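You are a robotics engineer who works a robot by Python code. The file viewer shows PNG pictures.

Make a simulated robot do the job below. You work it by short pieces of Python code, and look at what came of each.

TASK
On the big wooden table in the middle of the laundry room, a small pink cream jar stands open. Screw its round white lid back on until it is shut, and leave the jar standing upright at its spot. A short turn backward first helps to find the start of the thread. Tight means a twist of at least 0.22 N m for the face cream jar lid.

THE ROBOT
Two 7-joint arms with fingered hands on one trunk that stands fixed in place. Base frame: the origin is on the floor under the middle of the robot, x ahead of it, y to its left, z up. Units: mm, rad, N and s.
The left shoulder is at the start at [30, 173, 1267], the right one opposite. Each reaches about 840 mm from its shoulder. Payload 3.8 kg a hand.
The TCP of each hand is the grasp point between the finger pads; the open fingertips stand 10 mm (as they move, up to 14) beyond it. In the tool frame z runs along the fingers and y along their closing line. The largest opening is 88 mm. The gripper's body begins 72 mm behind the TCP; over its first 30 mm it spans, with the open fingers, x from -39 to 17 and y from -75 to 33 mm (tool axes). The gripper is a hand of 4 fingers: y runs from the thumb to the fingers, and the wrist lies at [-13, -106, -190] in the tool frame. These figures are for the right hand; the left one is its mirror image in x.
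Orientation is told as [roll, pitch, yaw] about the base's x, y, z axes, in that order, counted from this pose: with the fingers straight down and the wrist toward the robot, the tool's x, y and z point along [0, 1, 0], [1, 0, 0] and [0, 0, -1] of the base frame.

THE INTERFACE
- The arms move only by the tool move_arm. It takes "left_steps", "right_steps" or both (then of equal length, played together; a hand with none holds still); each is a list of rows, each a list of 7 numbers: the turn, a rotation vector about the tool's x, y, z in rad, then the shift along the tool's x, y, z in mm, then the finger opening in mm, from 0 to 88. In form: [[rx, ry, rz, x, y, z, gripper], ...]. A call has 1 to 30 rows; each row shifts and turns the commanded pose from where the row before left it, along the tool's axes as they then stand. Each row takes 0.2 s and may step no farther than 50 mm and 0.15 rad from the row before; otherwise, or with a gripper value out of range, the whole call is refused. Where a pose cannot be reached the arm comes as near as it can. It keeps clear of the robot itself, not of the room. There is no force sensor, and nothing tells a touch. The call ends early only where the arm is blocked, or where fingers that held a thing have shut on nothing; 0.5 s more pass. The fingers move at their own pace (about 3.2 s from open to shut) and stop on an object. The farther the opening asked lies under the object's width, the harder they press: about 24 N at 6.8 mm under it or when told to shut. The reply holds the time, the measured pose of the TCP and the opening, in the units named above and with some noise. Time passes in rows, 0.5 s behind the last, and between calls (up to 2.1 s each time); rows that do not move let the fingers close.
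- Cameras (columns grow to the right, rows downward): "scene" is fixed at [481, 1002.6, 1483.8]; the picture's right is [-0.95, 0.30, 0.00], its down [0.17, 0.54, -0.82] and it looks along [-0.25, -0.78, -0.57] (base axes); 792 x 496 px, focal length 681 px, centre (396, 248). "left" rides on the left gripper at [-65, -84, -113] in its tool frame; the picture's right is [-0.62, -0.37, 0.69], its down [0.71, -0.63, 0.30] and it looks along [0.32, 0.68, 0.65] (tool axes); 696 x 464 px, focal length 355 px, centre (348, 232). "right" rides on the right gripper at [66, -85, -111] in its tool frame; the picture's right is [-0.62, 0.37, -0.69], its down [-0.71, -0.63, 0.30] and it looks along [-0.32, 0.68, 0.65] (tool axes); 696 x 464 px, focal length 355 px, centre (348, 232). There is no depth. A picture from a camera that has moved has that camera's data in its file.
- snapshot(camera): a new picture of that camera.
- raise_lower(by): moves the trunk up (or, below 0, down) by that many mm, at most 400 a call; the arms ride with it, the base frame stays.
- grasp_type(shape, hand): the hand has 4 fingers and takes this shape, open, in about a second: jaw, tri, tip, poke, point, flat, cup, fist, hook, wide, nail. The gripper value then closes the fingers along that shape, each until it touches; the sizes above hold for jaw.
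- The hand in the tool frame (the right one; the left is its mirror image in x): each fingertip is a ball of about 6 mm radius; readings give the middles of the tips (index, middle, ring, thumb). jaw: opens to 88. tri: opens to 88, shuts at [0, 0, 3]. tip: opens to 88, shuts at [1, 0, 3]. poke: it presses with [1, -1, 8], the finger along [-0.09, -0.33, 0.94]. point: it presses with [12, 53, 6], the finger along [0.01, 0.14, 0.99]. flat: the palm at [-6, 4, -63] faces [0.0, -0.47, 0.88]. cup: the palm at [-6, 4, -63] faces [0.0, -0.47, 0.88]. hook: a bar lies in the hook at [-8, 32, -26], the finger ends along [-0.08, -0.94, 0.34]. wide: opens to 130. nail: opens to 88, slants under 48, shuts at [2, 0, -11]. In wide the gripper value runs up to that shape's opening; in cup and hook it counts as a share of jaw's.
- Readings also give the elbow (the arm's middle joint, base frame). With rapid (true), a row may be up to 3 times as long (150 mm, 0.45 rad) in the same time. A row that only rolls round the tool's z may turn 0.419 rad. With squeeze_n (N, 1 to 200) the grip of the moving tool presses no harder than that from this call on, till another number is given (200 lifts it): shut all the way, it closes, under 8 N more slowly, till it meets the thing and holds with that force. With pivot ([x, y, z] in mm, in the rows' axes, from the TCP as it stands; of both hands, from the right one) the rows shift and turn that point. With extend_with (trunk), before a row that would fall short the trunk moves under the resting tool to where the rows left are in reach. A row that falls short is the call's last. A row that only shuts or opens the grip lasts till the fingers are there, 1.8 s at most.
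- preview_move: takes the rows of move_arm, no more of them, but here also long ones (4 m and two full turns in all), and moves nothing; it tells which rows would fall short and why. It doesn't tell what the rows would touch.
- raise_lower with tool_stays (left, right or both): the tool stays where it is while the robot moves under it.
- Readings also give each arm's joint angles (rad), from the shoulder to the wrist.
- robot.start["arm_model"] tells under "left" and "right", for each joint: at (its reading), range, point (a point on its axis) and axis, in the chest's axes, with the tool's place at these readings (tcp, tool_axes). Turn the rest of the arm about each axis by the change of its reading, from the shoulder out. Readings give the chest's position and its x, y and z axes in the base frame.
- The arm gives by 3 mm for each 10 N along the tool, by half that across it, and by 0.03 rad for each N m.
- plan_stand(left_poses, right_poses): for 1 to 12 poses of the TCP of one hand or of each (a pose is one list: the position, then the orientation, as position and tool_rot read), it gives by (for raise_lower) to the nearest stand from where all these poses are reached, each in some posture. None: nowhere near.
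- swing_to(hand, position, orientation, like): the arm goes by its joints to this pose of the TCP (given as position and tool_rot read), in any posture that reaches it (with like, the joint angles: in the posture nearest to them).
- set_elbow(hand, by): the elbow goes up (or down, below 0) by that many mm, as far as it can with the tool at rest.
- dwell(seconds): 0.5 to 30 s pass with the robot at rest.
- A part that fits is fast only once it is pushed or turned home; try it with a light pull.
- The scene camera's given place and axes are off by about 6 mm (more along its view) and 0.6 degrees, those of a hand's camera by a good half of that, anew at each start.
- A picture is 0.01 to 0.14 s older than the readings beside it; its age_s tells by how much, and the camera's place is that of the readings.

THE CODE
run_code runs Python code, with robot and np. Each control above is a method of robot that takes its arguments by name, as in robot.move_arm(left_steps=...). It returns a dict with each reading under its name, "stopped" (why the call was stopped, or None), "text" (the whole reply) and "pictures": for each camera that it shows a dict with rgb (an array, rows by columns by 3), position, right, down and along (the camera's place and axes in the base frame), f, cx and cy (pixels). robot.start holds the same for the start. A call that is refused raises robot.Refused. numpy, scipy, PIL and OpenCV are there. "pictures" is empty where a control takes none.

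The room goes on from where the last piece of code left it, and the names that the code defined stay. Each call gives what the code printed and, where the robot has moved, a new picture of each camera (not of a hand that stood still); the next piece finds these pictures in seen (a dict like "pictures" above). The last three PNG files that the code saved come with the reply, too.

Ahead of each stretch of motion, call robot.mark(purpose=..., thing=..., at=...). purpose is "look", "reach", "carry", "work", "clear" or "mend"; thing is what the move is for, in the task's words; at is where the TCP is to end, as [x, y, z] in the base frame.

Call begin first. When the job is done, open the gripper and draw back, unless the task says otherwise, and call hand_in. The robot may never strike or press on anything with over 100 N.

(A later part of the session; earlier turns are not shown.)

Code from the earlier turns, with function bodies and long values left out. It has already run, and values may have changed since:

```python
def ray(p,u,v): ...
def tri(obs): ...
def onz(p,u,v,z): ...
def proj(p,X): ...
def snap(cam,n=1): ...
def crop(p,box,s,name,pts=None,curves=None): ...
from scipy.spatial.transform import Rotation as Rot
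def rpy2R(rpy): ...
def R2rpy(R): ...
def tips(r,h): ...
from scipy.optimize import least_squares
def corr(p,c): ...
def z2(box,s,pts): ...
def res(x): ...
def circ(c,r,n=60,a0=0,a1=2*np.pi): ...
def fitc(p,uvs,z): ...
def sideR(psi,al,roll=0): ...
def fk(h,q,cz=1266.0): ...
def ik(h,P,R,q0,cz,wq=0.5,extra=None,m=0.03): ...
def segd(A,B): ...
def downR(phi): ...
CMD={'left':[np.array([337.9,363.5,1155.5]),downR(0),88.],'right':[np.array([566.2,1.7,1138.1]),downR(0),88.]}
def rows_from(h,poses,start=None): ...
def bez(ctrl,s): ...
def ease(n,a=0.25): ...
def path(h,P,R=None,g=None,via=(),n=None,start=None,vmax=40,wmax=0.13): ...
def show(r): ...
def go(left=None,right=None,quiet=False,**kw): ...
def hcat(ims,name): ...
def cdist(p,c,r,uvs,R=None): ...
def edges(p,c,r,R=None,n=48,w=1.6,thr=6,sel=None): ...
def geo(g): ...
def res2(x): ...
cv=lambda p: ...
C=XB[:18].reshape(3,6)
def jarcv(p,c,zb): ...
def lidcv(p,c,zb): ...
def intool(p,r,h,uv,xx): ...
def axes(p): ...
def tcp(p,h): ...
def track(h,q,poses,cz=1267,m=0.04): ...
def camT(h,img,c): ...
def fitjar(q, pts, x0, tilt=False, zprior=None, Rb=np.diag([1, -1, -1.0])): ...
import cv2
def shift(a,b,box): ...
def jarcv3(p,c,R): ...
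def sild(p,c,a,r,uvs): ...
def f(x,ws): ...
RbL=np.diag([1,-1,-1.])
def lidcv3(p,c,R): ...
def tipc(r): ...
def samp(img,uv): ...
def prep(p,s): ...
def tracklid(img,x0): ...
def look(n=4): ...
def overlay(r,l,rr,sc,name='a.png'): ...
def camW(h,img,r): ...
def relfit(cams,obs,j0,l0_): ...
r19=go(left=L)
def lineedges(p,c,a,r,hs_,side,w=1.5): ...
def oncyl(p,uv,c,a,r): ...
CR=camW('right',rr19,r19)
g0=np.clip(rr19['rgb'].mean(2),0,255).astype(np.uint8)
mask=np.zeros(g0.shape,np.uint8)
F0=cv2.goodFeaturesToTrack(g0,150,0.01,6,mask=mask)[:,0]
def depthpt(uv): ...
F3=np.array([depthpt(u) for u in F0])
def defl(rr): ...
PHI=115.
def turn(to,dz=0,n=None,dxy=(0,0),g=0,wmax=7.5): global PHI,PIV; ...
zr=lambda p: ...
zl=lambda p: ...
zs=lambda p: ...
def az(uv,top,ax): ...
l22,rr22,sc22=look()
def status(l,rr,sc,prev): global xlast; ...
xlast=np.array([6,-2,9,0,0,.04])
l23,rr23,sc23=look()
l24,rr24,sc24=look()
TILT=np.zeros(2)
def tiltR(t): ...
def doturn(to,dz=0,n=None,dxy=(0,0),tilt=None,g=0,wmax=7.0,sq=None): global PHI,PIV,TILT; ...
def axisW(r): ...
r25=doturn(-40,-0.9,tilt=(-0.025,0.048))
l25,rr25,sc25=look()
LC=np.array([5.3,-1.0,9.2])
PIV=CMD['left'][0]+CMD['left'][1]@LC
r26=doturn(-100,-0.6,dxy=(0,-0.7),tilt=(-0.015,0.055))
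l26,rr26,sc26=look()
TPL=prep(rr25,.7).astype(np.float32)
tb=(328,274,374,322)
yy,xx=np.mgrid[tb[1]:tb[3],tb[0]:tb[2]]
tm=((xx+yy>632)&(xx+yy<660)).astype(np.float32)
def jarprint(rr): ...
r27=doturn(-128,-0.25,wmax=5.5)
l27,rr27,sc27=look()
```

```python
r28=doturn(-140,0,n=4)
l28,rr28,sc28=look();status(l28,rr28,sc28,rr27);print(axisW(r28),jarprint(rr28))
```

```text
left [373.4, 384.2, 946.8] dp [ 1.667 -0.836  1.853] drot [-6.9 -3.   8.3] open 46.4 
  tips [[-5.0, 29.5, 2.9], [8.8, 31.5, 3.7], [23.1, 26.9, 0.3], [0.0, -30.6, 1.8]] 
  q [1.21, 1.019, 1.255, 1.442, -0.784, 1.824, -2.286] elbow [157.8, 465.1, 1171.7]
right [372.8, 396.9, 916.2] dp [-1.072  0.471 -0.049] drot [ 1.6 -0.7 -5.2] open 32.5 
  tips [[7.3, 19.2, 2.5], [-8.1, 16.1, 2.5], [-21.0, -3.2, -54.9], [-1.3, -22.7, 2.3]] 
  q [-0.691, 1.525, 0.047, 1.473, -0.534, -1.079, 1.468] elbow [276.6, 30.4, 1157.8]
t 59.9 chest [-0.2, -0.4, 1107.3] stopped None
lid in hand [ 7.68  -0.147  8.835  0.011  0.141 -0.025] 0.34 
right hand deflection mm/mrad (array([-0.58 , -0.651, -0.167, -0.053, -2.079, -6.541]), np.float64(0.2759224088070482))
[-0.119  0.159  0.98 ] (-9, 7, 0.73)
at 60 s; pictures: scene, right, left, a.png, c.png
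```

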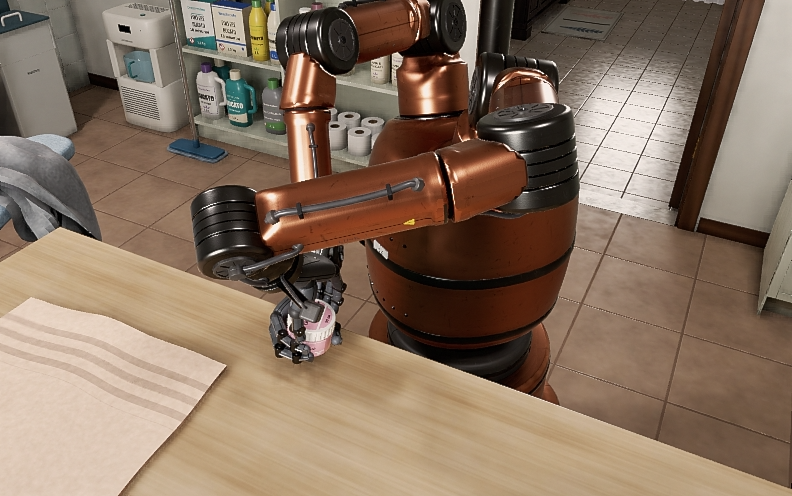

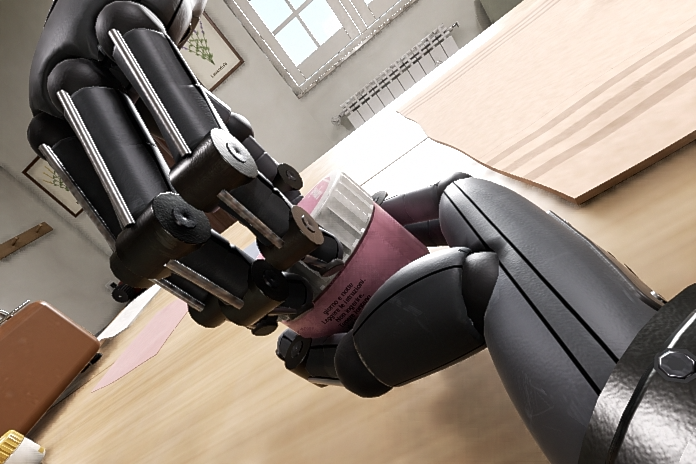

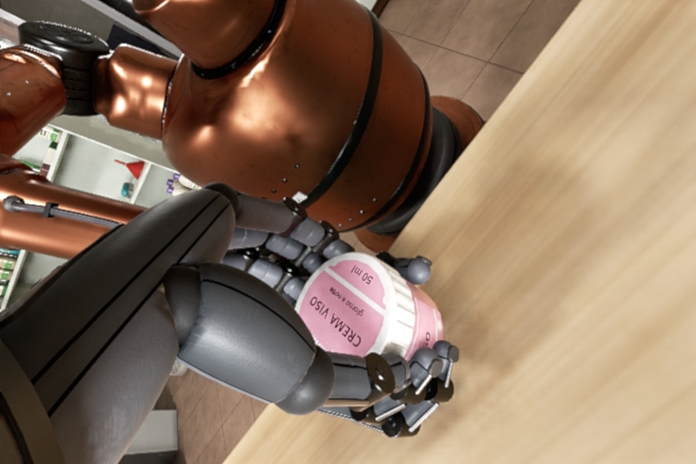

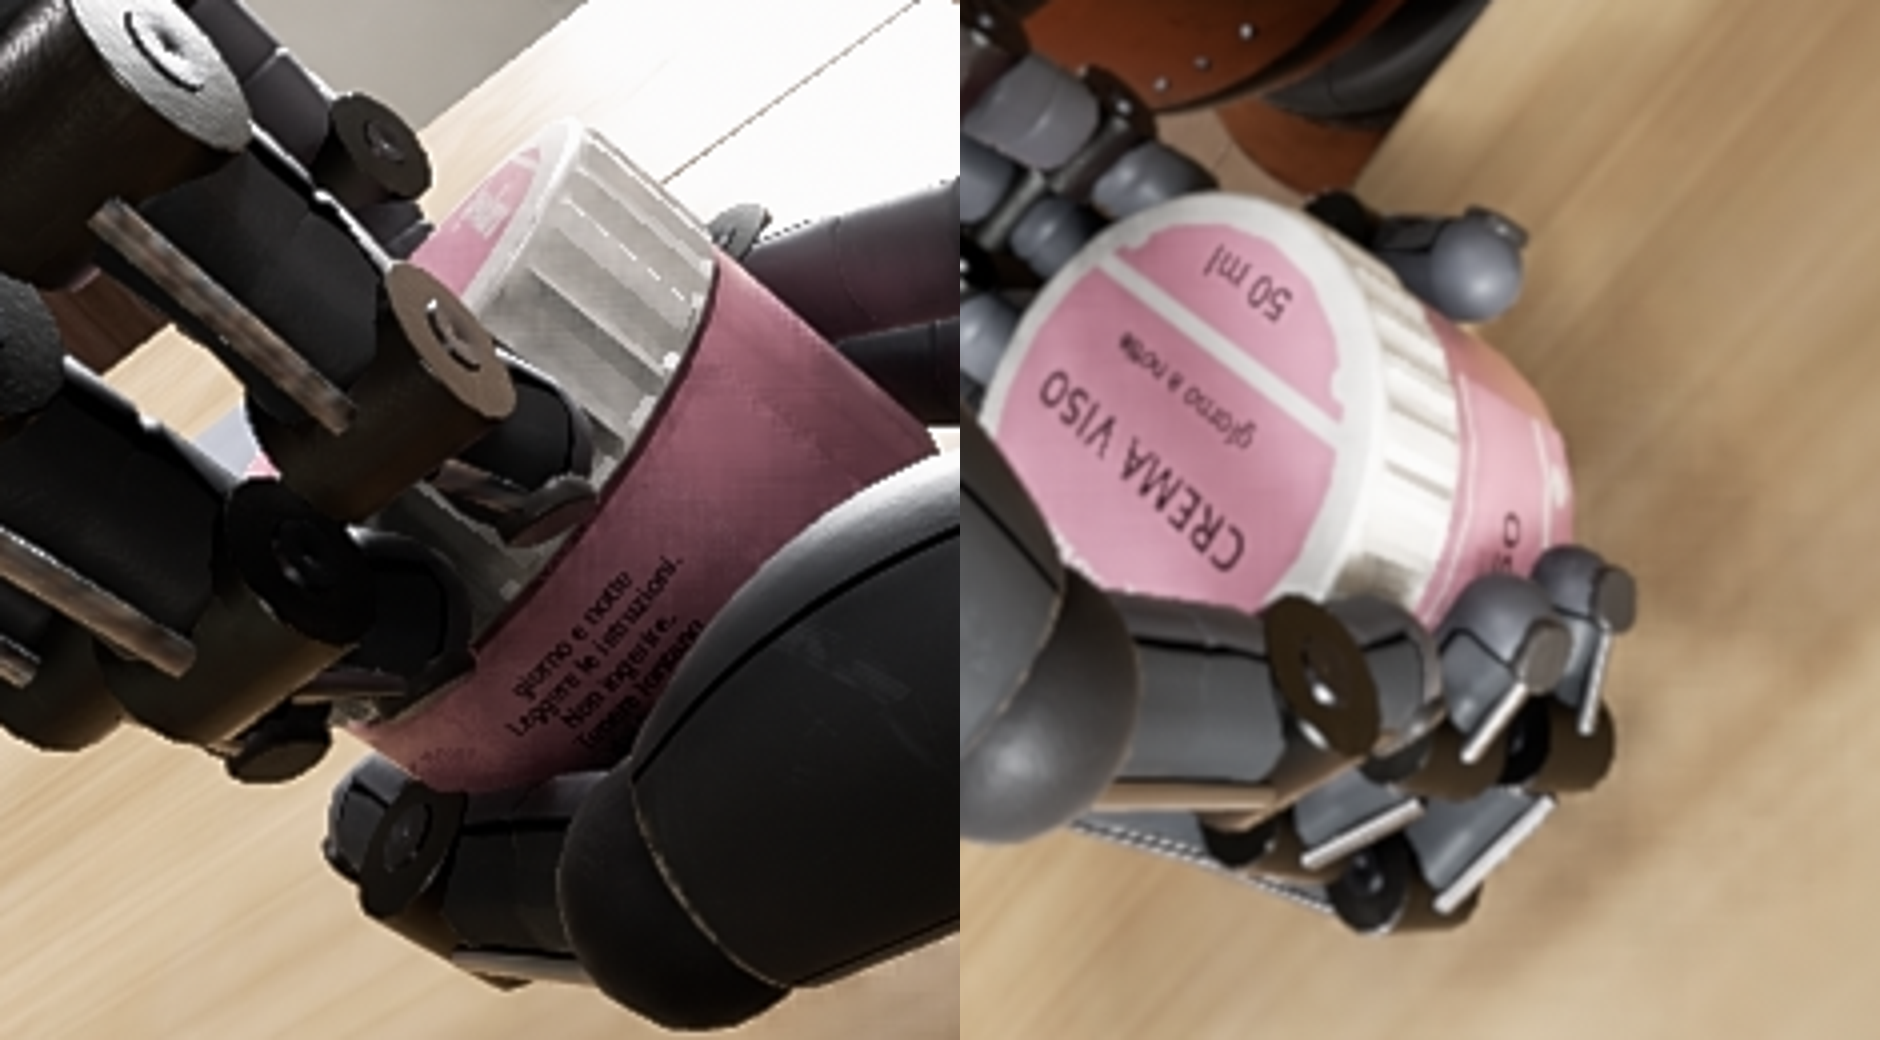

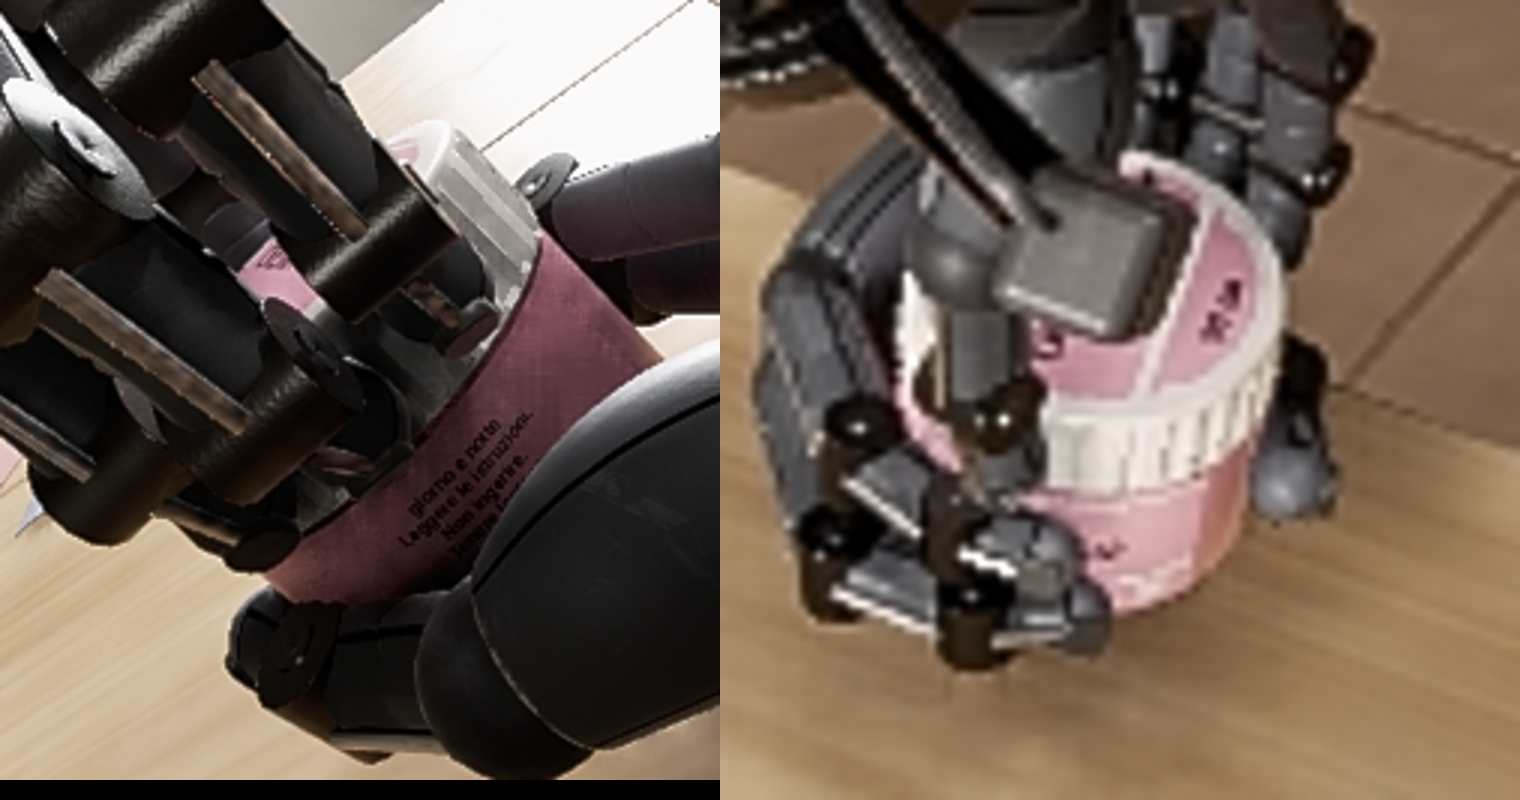

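```python
Rc=CMD['right'][1];Pc=CMD['right'][0].copy()
T=Pc-Rc[:,2]*17
robot.mark(purpose='mend',thing='pink cream jar',at=T.tolist())
Rp=[(Pc,Rc,72)];Rp+=path('right',T,Rc,72,n=4)
r29=go(right=Rp)
l29,rr29,sc29=look();status(l29,rr29,sc29,rr28);print(axisW(r29))
```

```text
left [372.0, 385.7, 945.5] dp [0.267 0.664 0.553] drot [ 0.9 -3.   3.1] open 46.5 
  tips [[-4.6, 29.3, 2.4], [8.8, 31.5, 3.7], [23.1, 26.9, 0.3], [-0.8, -31.5, 2.4]] 
  q [1.21, 1.018, 1.253, 1.443, -0.791, 1.826, -2.286] elbow [161.7, 462.9, 1171.9]
right [379.3, 378.9, 918.9] dp [ 0.176 -1.365  2.258] drot [ 3.5  3.1 -0.2] open 71.0 
  tips [[7.3, 42.4, 2.8], [-6.4, 41.6, 3.5], [-20.9, -6.0, -46.8], [-0.2, -42.5, 1.6]] 
  q [-0.66, 1.497, 0.033, 1.52, -0.574, -1.101, 1.48] elbow [286.3, 18.8, 1165.6]
t 62.0 chest [-0.0, -0.5, 1107.3] stopped None
lid in hand [ 6.492 -0.6    9.131  0.01   0.062 -0.014] 0.3 
right hand deflection mm/mrad (array([ 0.911, -3.928,  3.657, -5.145,  1.478, -3.217]), np.float64(0.6070944734555326))
[-0.066  0.094  0.993]
at 62 s; pictures: scene, right, a.png, c.png
```

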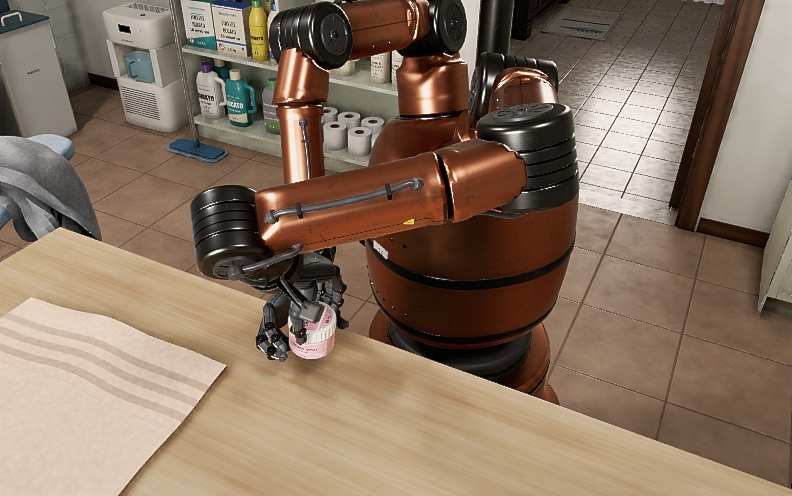

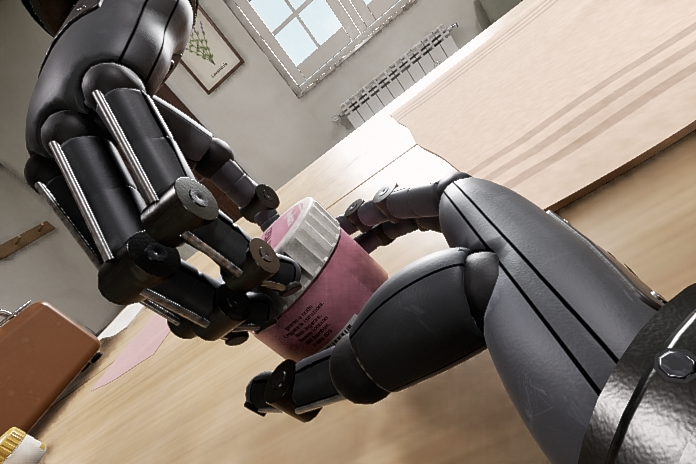

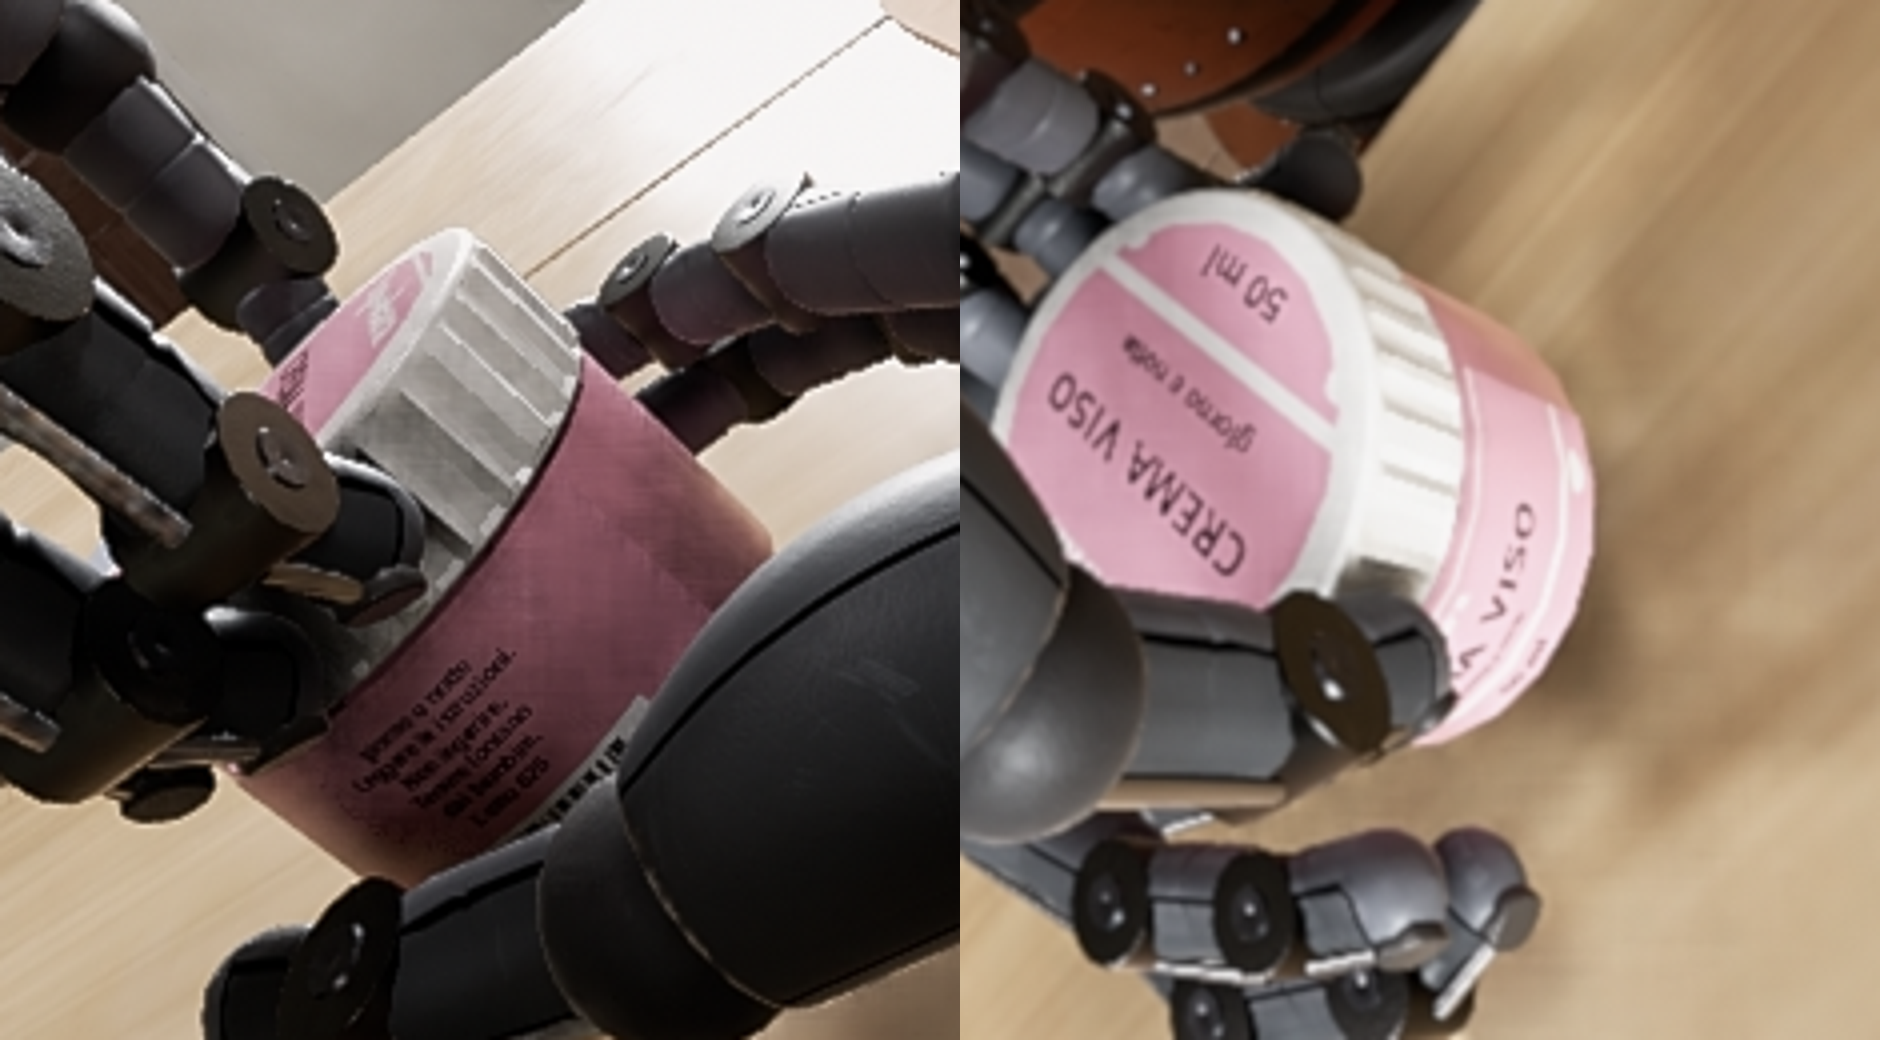

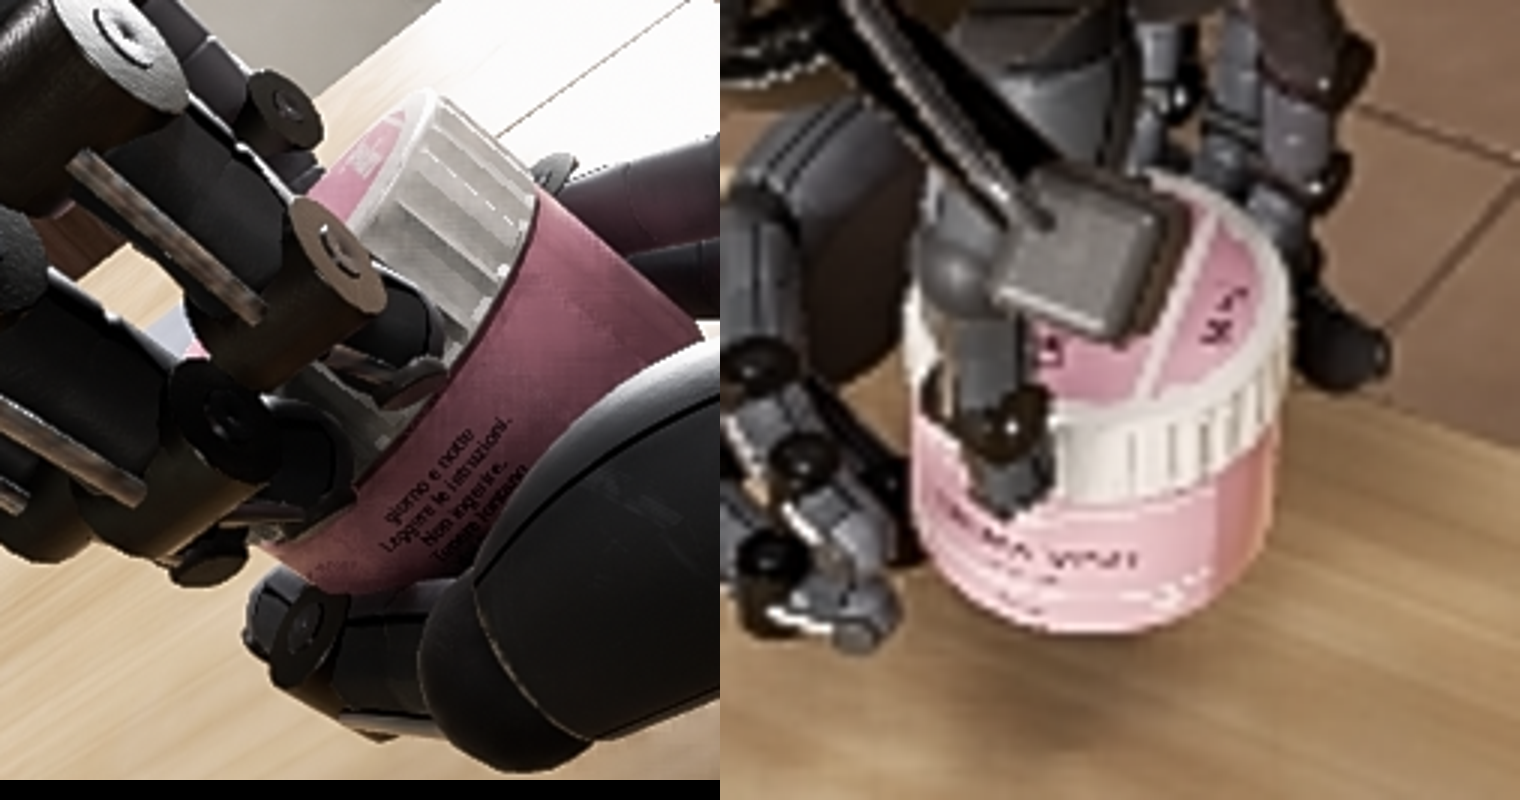

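```python
LC=xlast[:3].copy();RIN=Rot.from_rotvec([xlast[3],xlast[4],0]).as_matrix()
def pivpath(piv,R,n,g=0):
    p0,R_0,_=CMD['left'];c0=p0+R_0@LC;rv=Rot.from_matrix(R@R_0.T).as_rotvec();out=[]
    for s in ease(n,min(.25,2/n)):
        Q=Rot.from_rotvec(rv*s).as_matrix()@R_0;out.append((c0+(piv-c0)*s-Q@LC,Q,g))
    return out
PIV=np.array([374.6,380.6,934.2]);PHI=-62.
r30=go(left=pivpath(PIV,downR(PHI)@RIN.T,12))
l30,rr30,sc30=look();xlast,e=tracklid(l30,xlast);print(xlast,axisW(r30))
Rl=rpy2R(r30['left_tool_rot']);Rq=rpy2R(r30['right_tool_rot']);Pl=np.array(r30['left_position']);Pq=np.array(r30['right_position'])
lb_=Rq.T@(Pl+Rl@xlast[:3]-Pq);A=Rq.T@Rl@Rot.from_rotvec(xlast[3:]).as_matrix()@RbL;print(lb_,A[:,2])
q=camT('right',rr30,C[2]);ql=camT('left',l30,C[1])
crop(q,(190,170,420,430),5,'a.png',curves=jarcv3(q,lb_-A[:,2]*31.3,A)[1:]+lidcv3(q,lb_,A))
crop(ql,(290,204,520,464),5,'b.png',pts=proj(ql,(tips(r30,'right')-Pl)@Rl))
```

```text
left [369.0, 379.4, 945.5] dp [-0.618  2.022  1.777] drot [-3.3 -2.  -4.2] open 47.3 
  tips [[-5.1, 28.1, 3.4], [8.8, 31.5, 3.7], [23.1, 26.9, 0.3], [0.2, -31.5, 3.1]] 
  q [1.59, 0.775, 1.239, 1.805, -0.454, 0.972, -1.365] elbow [60.6, 471.0, 1234.7]
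right [378.1, 379.1, 917.4] dp [-1.024 -1.165  0.758] drot [ 3.5  3.1 -0.2] open 71.0 
  tips [[7.3, 42.4, 2.8], [-6.4, 41.6, 3.5], [-20.9, -6.0, -46.8], [-0.2, -42.5, 1.6]] 
  q [-0.658, 1.497, 0.033, 1.52, -0.576, -1.103, 1.48] elbow [283.8, 18.6, 1164.3]
t 64.7 chest [-0.2, -0.5, 1107.3] stopped None
[ 6.682 -0.908  9.002  0.017  0.06   0.007] [ 0.003 -0.001  1.   ]
[18.773 -2.709  4.548] [ 1.     0.    -0.021]
at 65 s; pictures: scene, left, a.png, b.png
```

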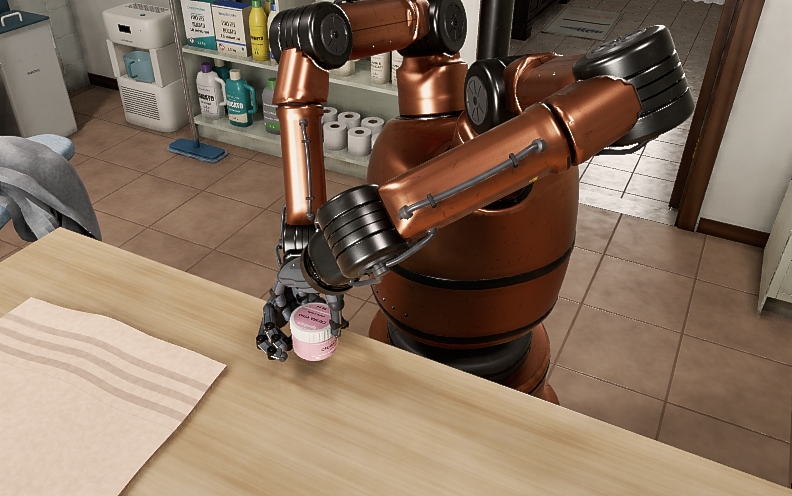

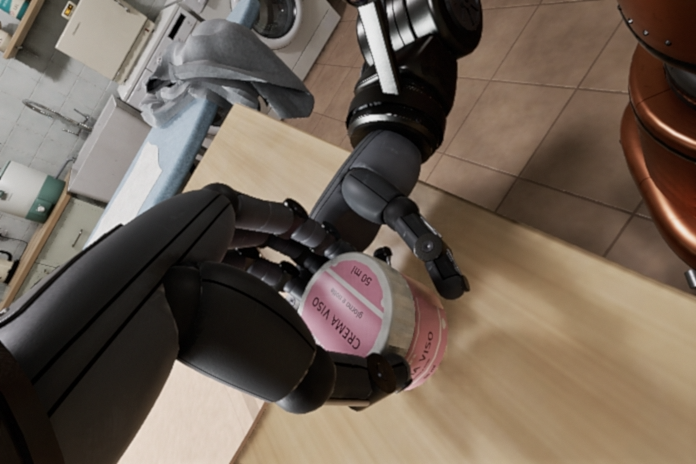

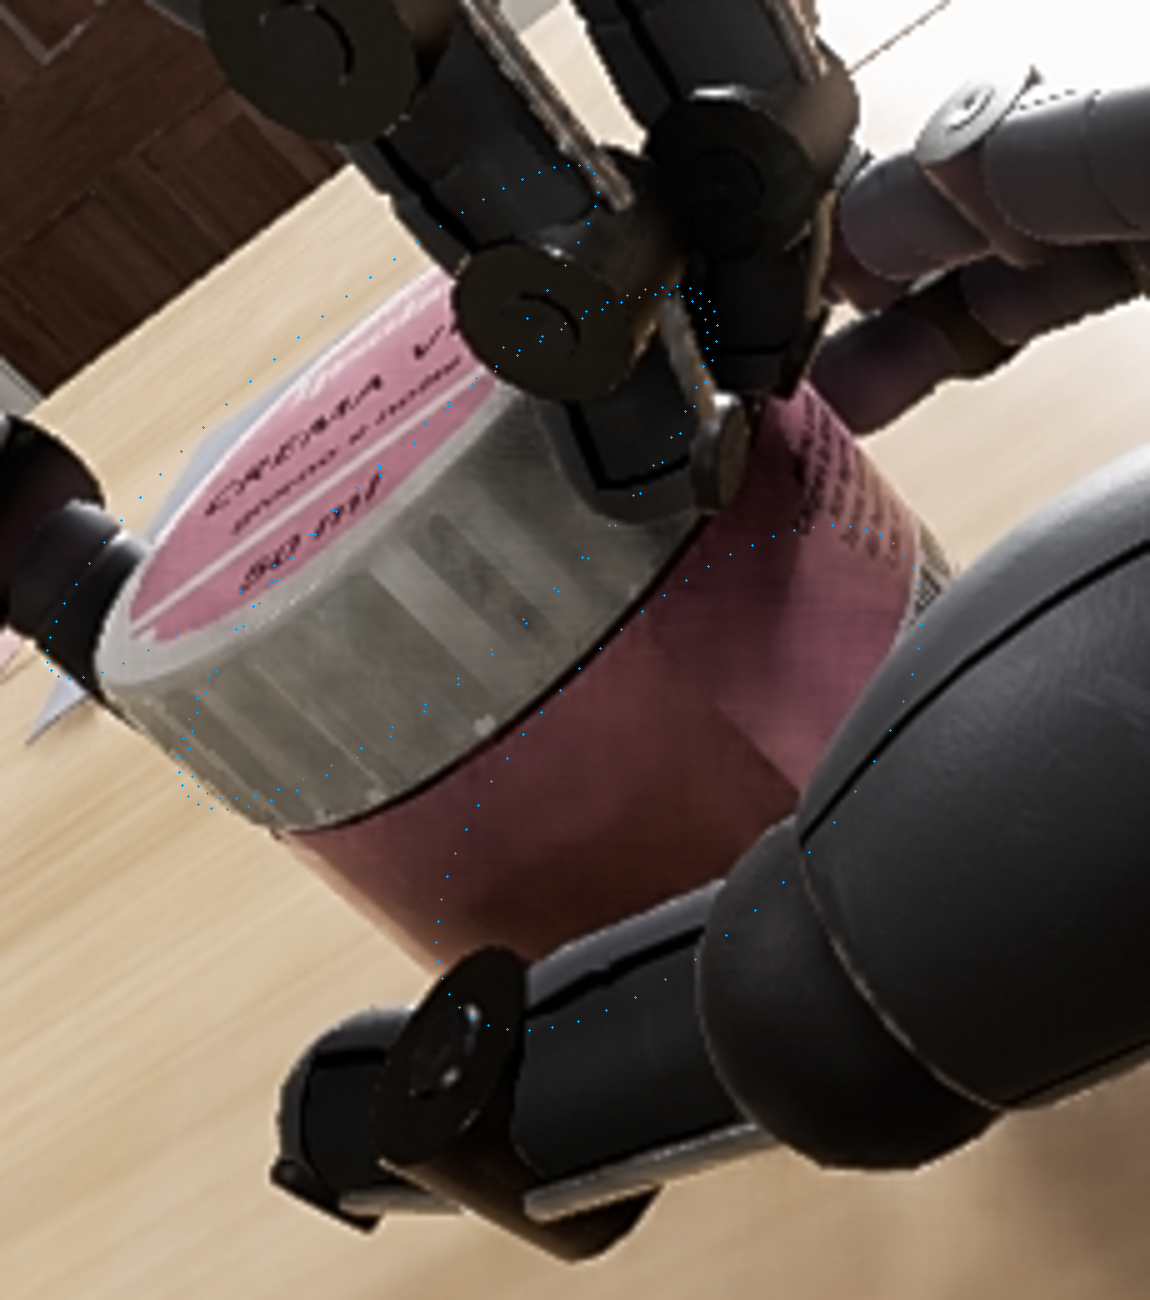

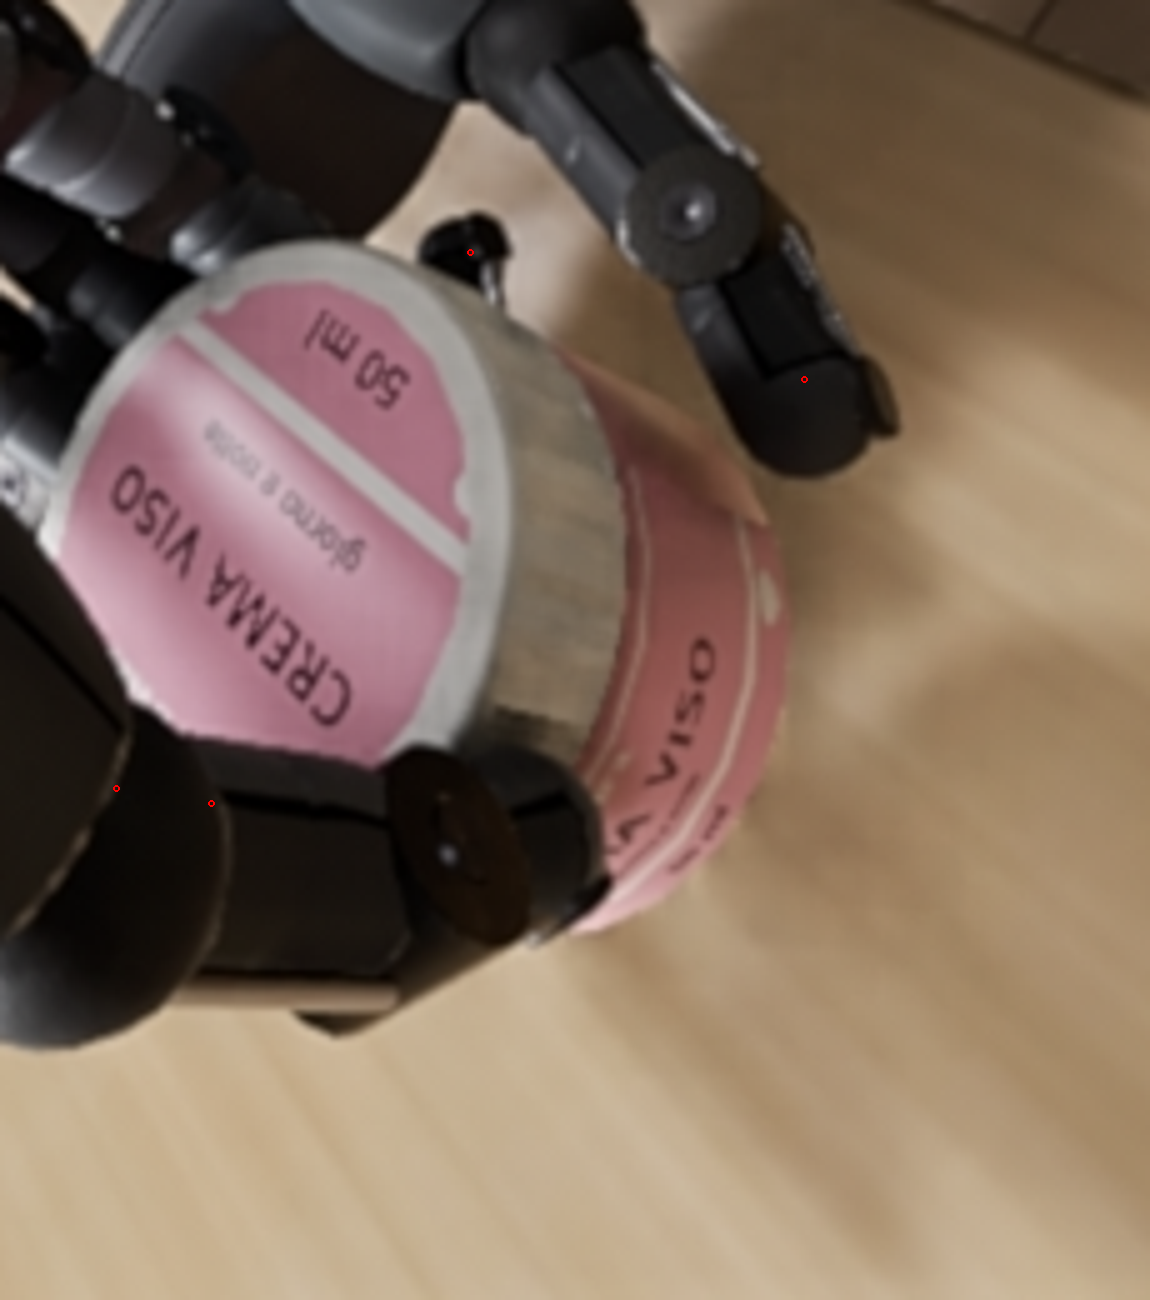

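```python
zr=lambda p:z2((190,170),5,p)
lt_=zr([(430,268),(320,352),(200,482),(120,590),(96,665),(200,668),(350,560),(480,425)]);lbb=zr([(300,830),(400,797),(520,712),(620,620),(695,525)]);sb=zr([(320,868),(420,957),(820,400),(880,476),(945,558)]);sl=zr([(140,735),(220,800)])
tt=np.array(r30['right_fingertips'][3]);Rrel=Rq.T@Rl
def f(c):
    a=A[:,2];pl=c-Rrel@xlast[:3]
    return np.r_[cdist(q,c+a*15.3,28.05,lt_,A),cdist(q,c,28.4,lbb,A),sild(q,c-a*12,a,27.55,sb),sild(q,c+a*7,a,28.5,sl),(proj(ql,Rrel.T@(tt-pl))-[451,286])/2]
s=least_squares(f,lb_);print(s.x,np.std(s.fun),s.fun[-2:]);LBR=s.x
```

```text
[15.659 -2.951  0.824] 0.7855402738631279 [-0.11  -0.298]
at 65 s; pictures: none, as the robot has not moved
```

```python
T=CMD['right'][0]+Rc@[-0.8,0.5,-2.2]
r31=go(right=[(T,Rc,64),(T,Rc,0)],squeeze_n=24)
l31,rr31,sc31=look()
def setref(rr,r):
    global CR,g0,mask,F0,F3,r19
    CR=camW('right',rr,r);g0=np.clip(rr['rgb'].mean(2),0,255).astype(np.uint8);r19=r
    mask=np.zeros(g0.shape,np.uint8);mask[5:165,385:690]=255;mask[330:400,5:130]=255;mask[400:460,5:60]=255
    F0=cv2.goodFeaturesToTrack(g0,150,0.005,6,mask=mask)[:,0];F3=np.array([depthpt(u) for u in F0])
setref(rr31,r31);status(l31,rr31,sc31,rr30);print(axisW(r31),defl(rr30))
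q=camT('right',rr31,C[2]);c=LBR+[0.8,-0.5,2.2]
crop(q,(170,170,420,430),4,'b.png',curves=jarcv3(q,c-A[:,2]*31.3,A)[1:]+lidcv3(q,c,A))
```

```text
left [369.1, 379.5, 945.8] dp [-0.518  2.122  2.077] drot [-6.  -1.2 -8.2] open 47.4 
  tips [[-5.1, 28.1, 3.4], [8.8, 31.5, 3.7], [23.1, 26.9, 0.3], [-1.0, -31.1, 3.4]] 
  q [1.588, 0.777, 1.241, 1.803, -0.454, 0.977, -1.368] elbow [58.9, 468.4, 1235.1]
right [380.1, 377.6, 917.5] dp [-0.185 -0.71   1.607] drot [0.6 2.2 2.8] open 46.7 
  tips [[7.7, 26.7, 2.7], [-6.1, 26.3, 2.8], [-21.2, -6.1, -51.0], [0.2, -34.6, 1.8]] 
  q [-0.654, 1.499, 0.031, 1.52, -0.581, -1.103, 1.484] elbow [287.4, 17.4, 1163.7]
t 66.8 chest [-0.1, -0.5, 1107.3] stopped None
lid in hand [ 6.399 -0.689  9.249  0.013  0.047  0.007] 0.46 
right hand deflection mm/mrad (array([-0.018, -0.004,  0.01 , -0.011, -0.001, -0.016]), np.float64(0.004752132060389158))
[0.014 0.011 1.   ] (array([-0.916,  0.148,  0.621,  0.787, -0.489, -0.962]), np.float64(0.11894685472464062))
at 67 s; pictures: scene, right, a.png, c.png, b.png
```

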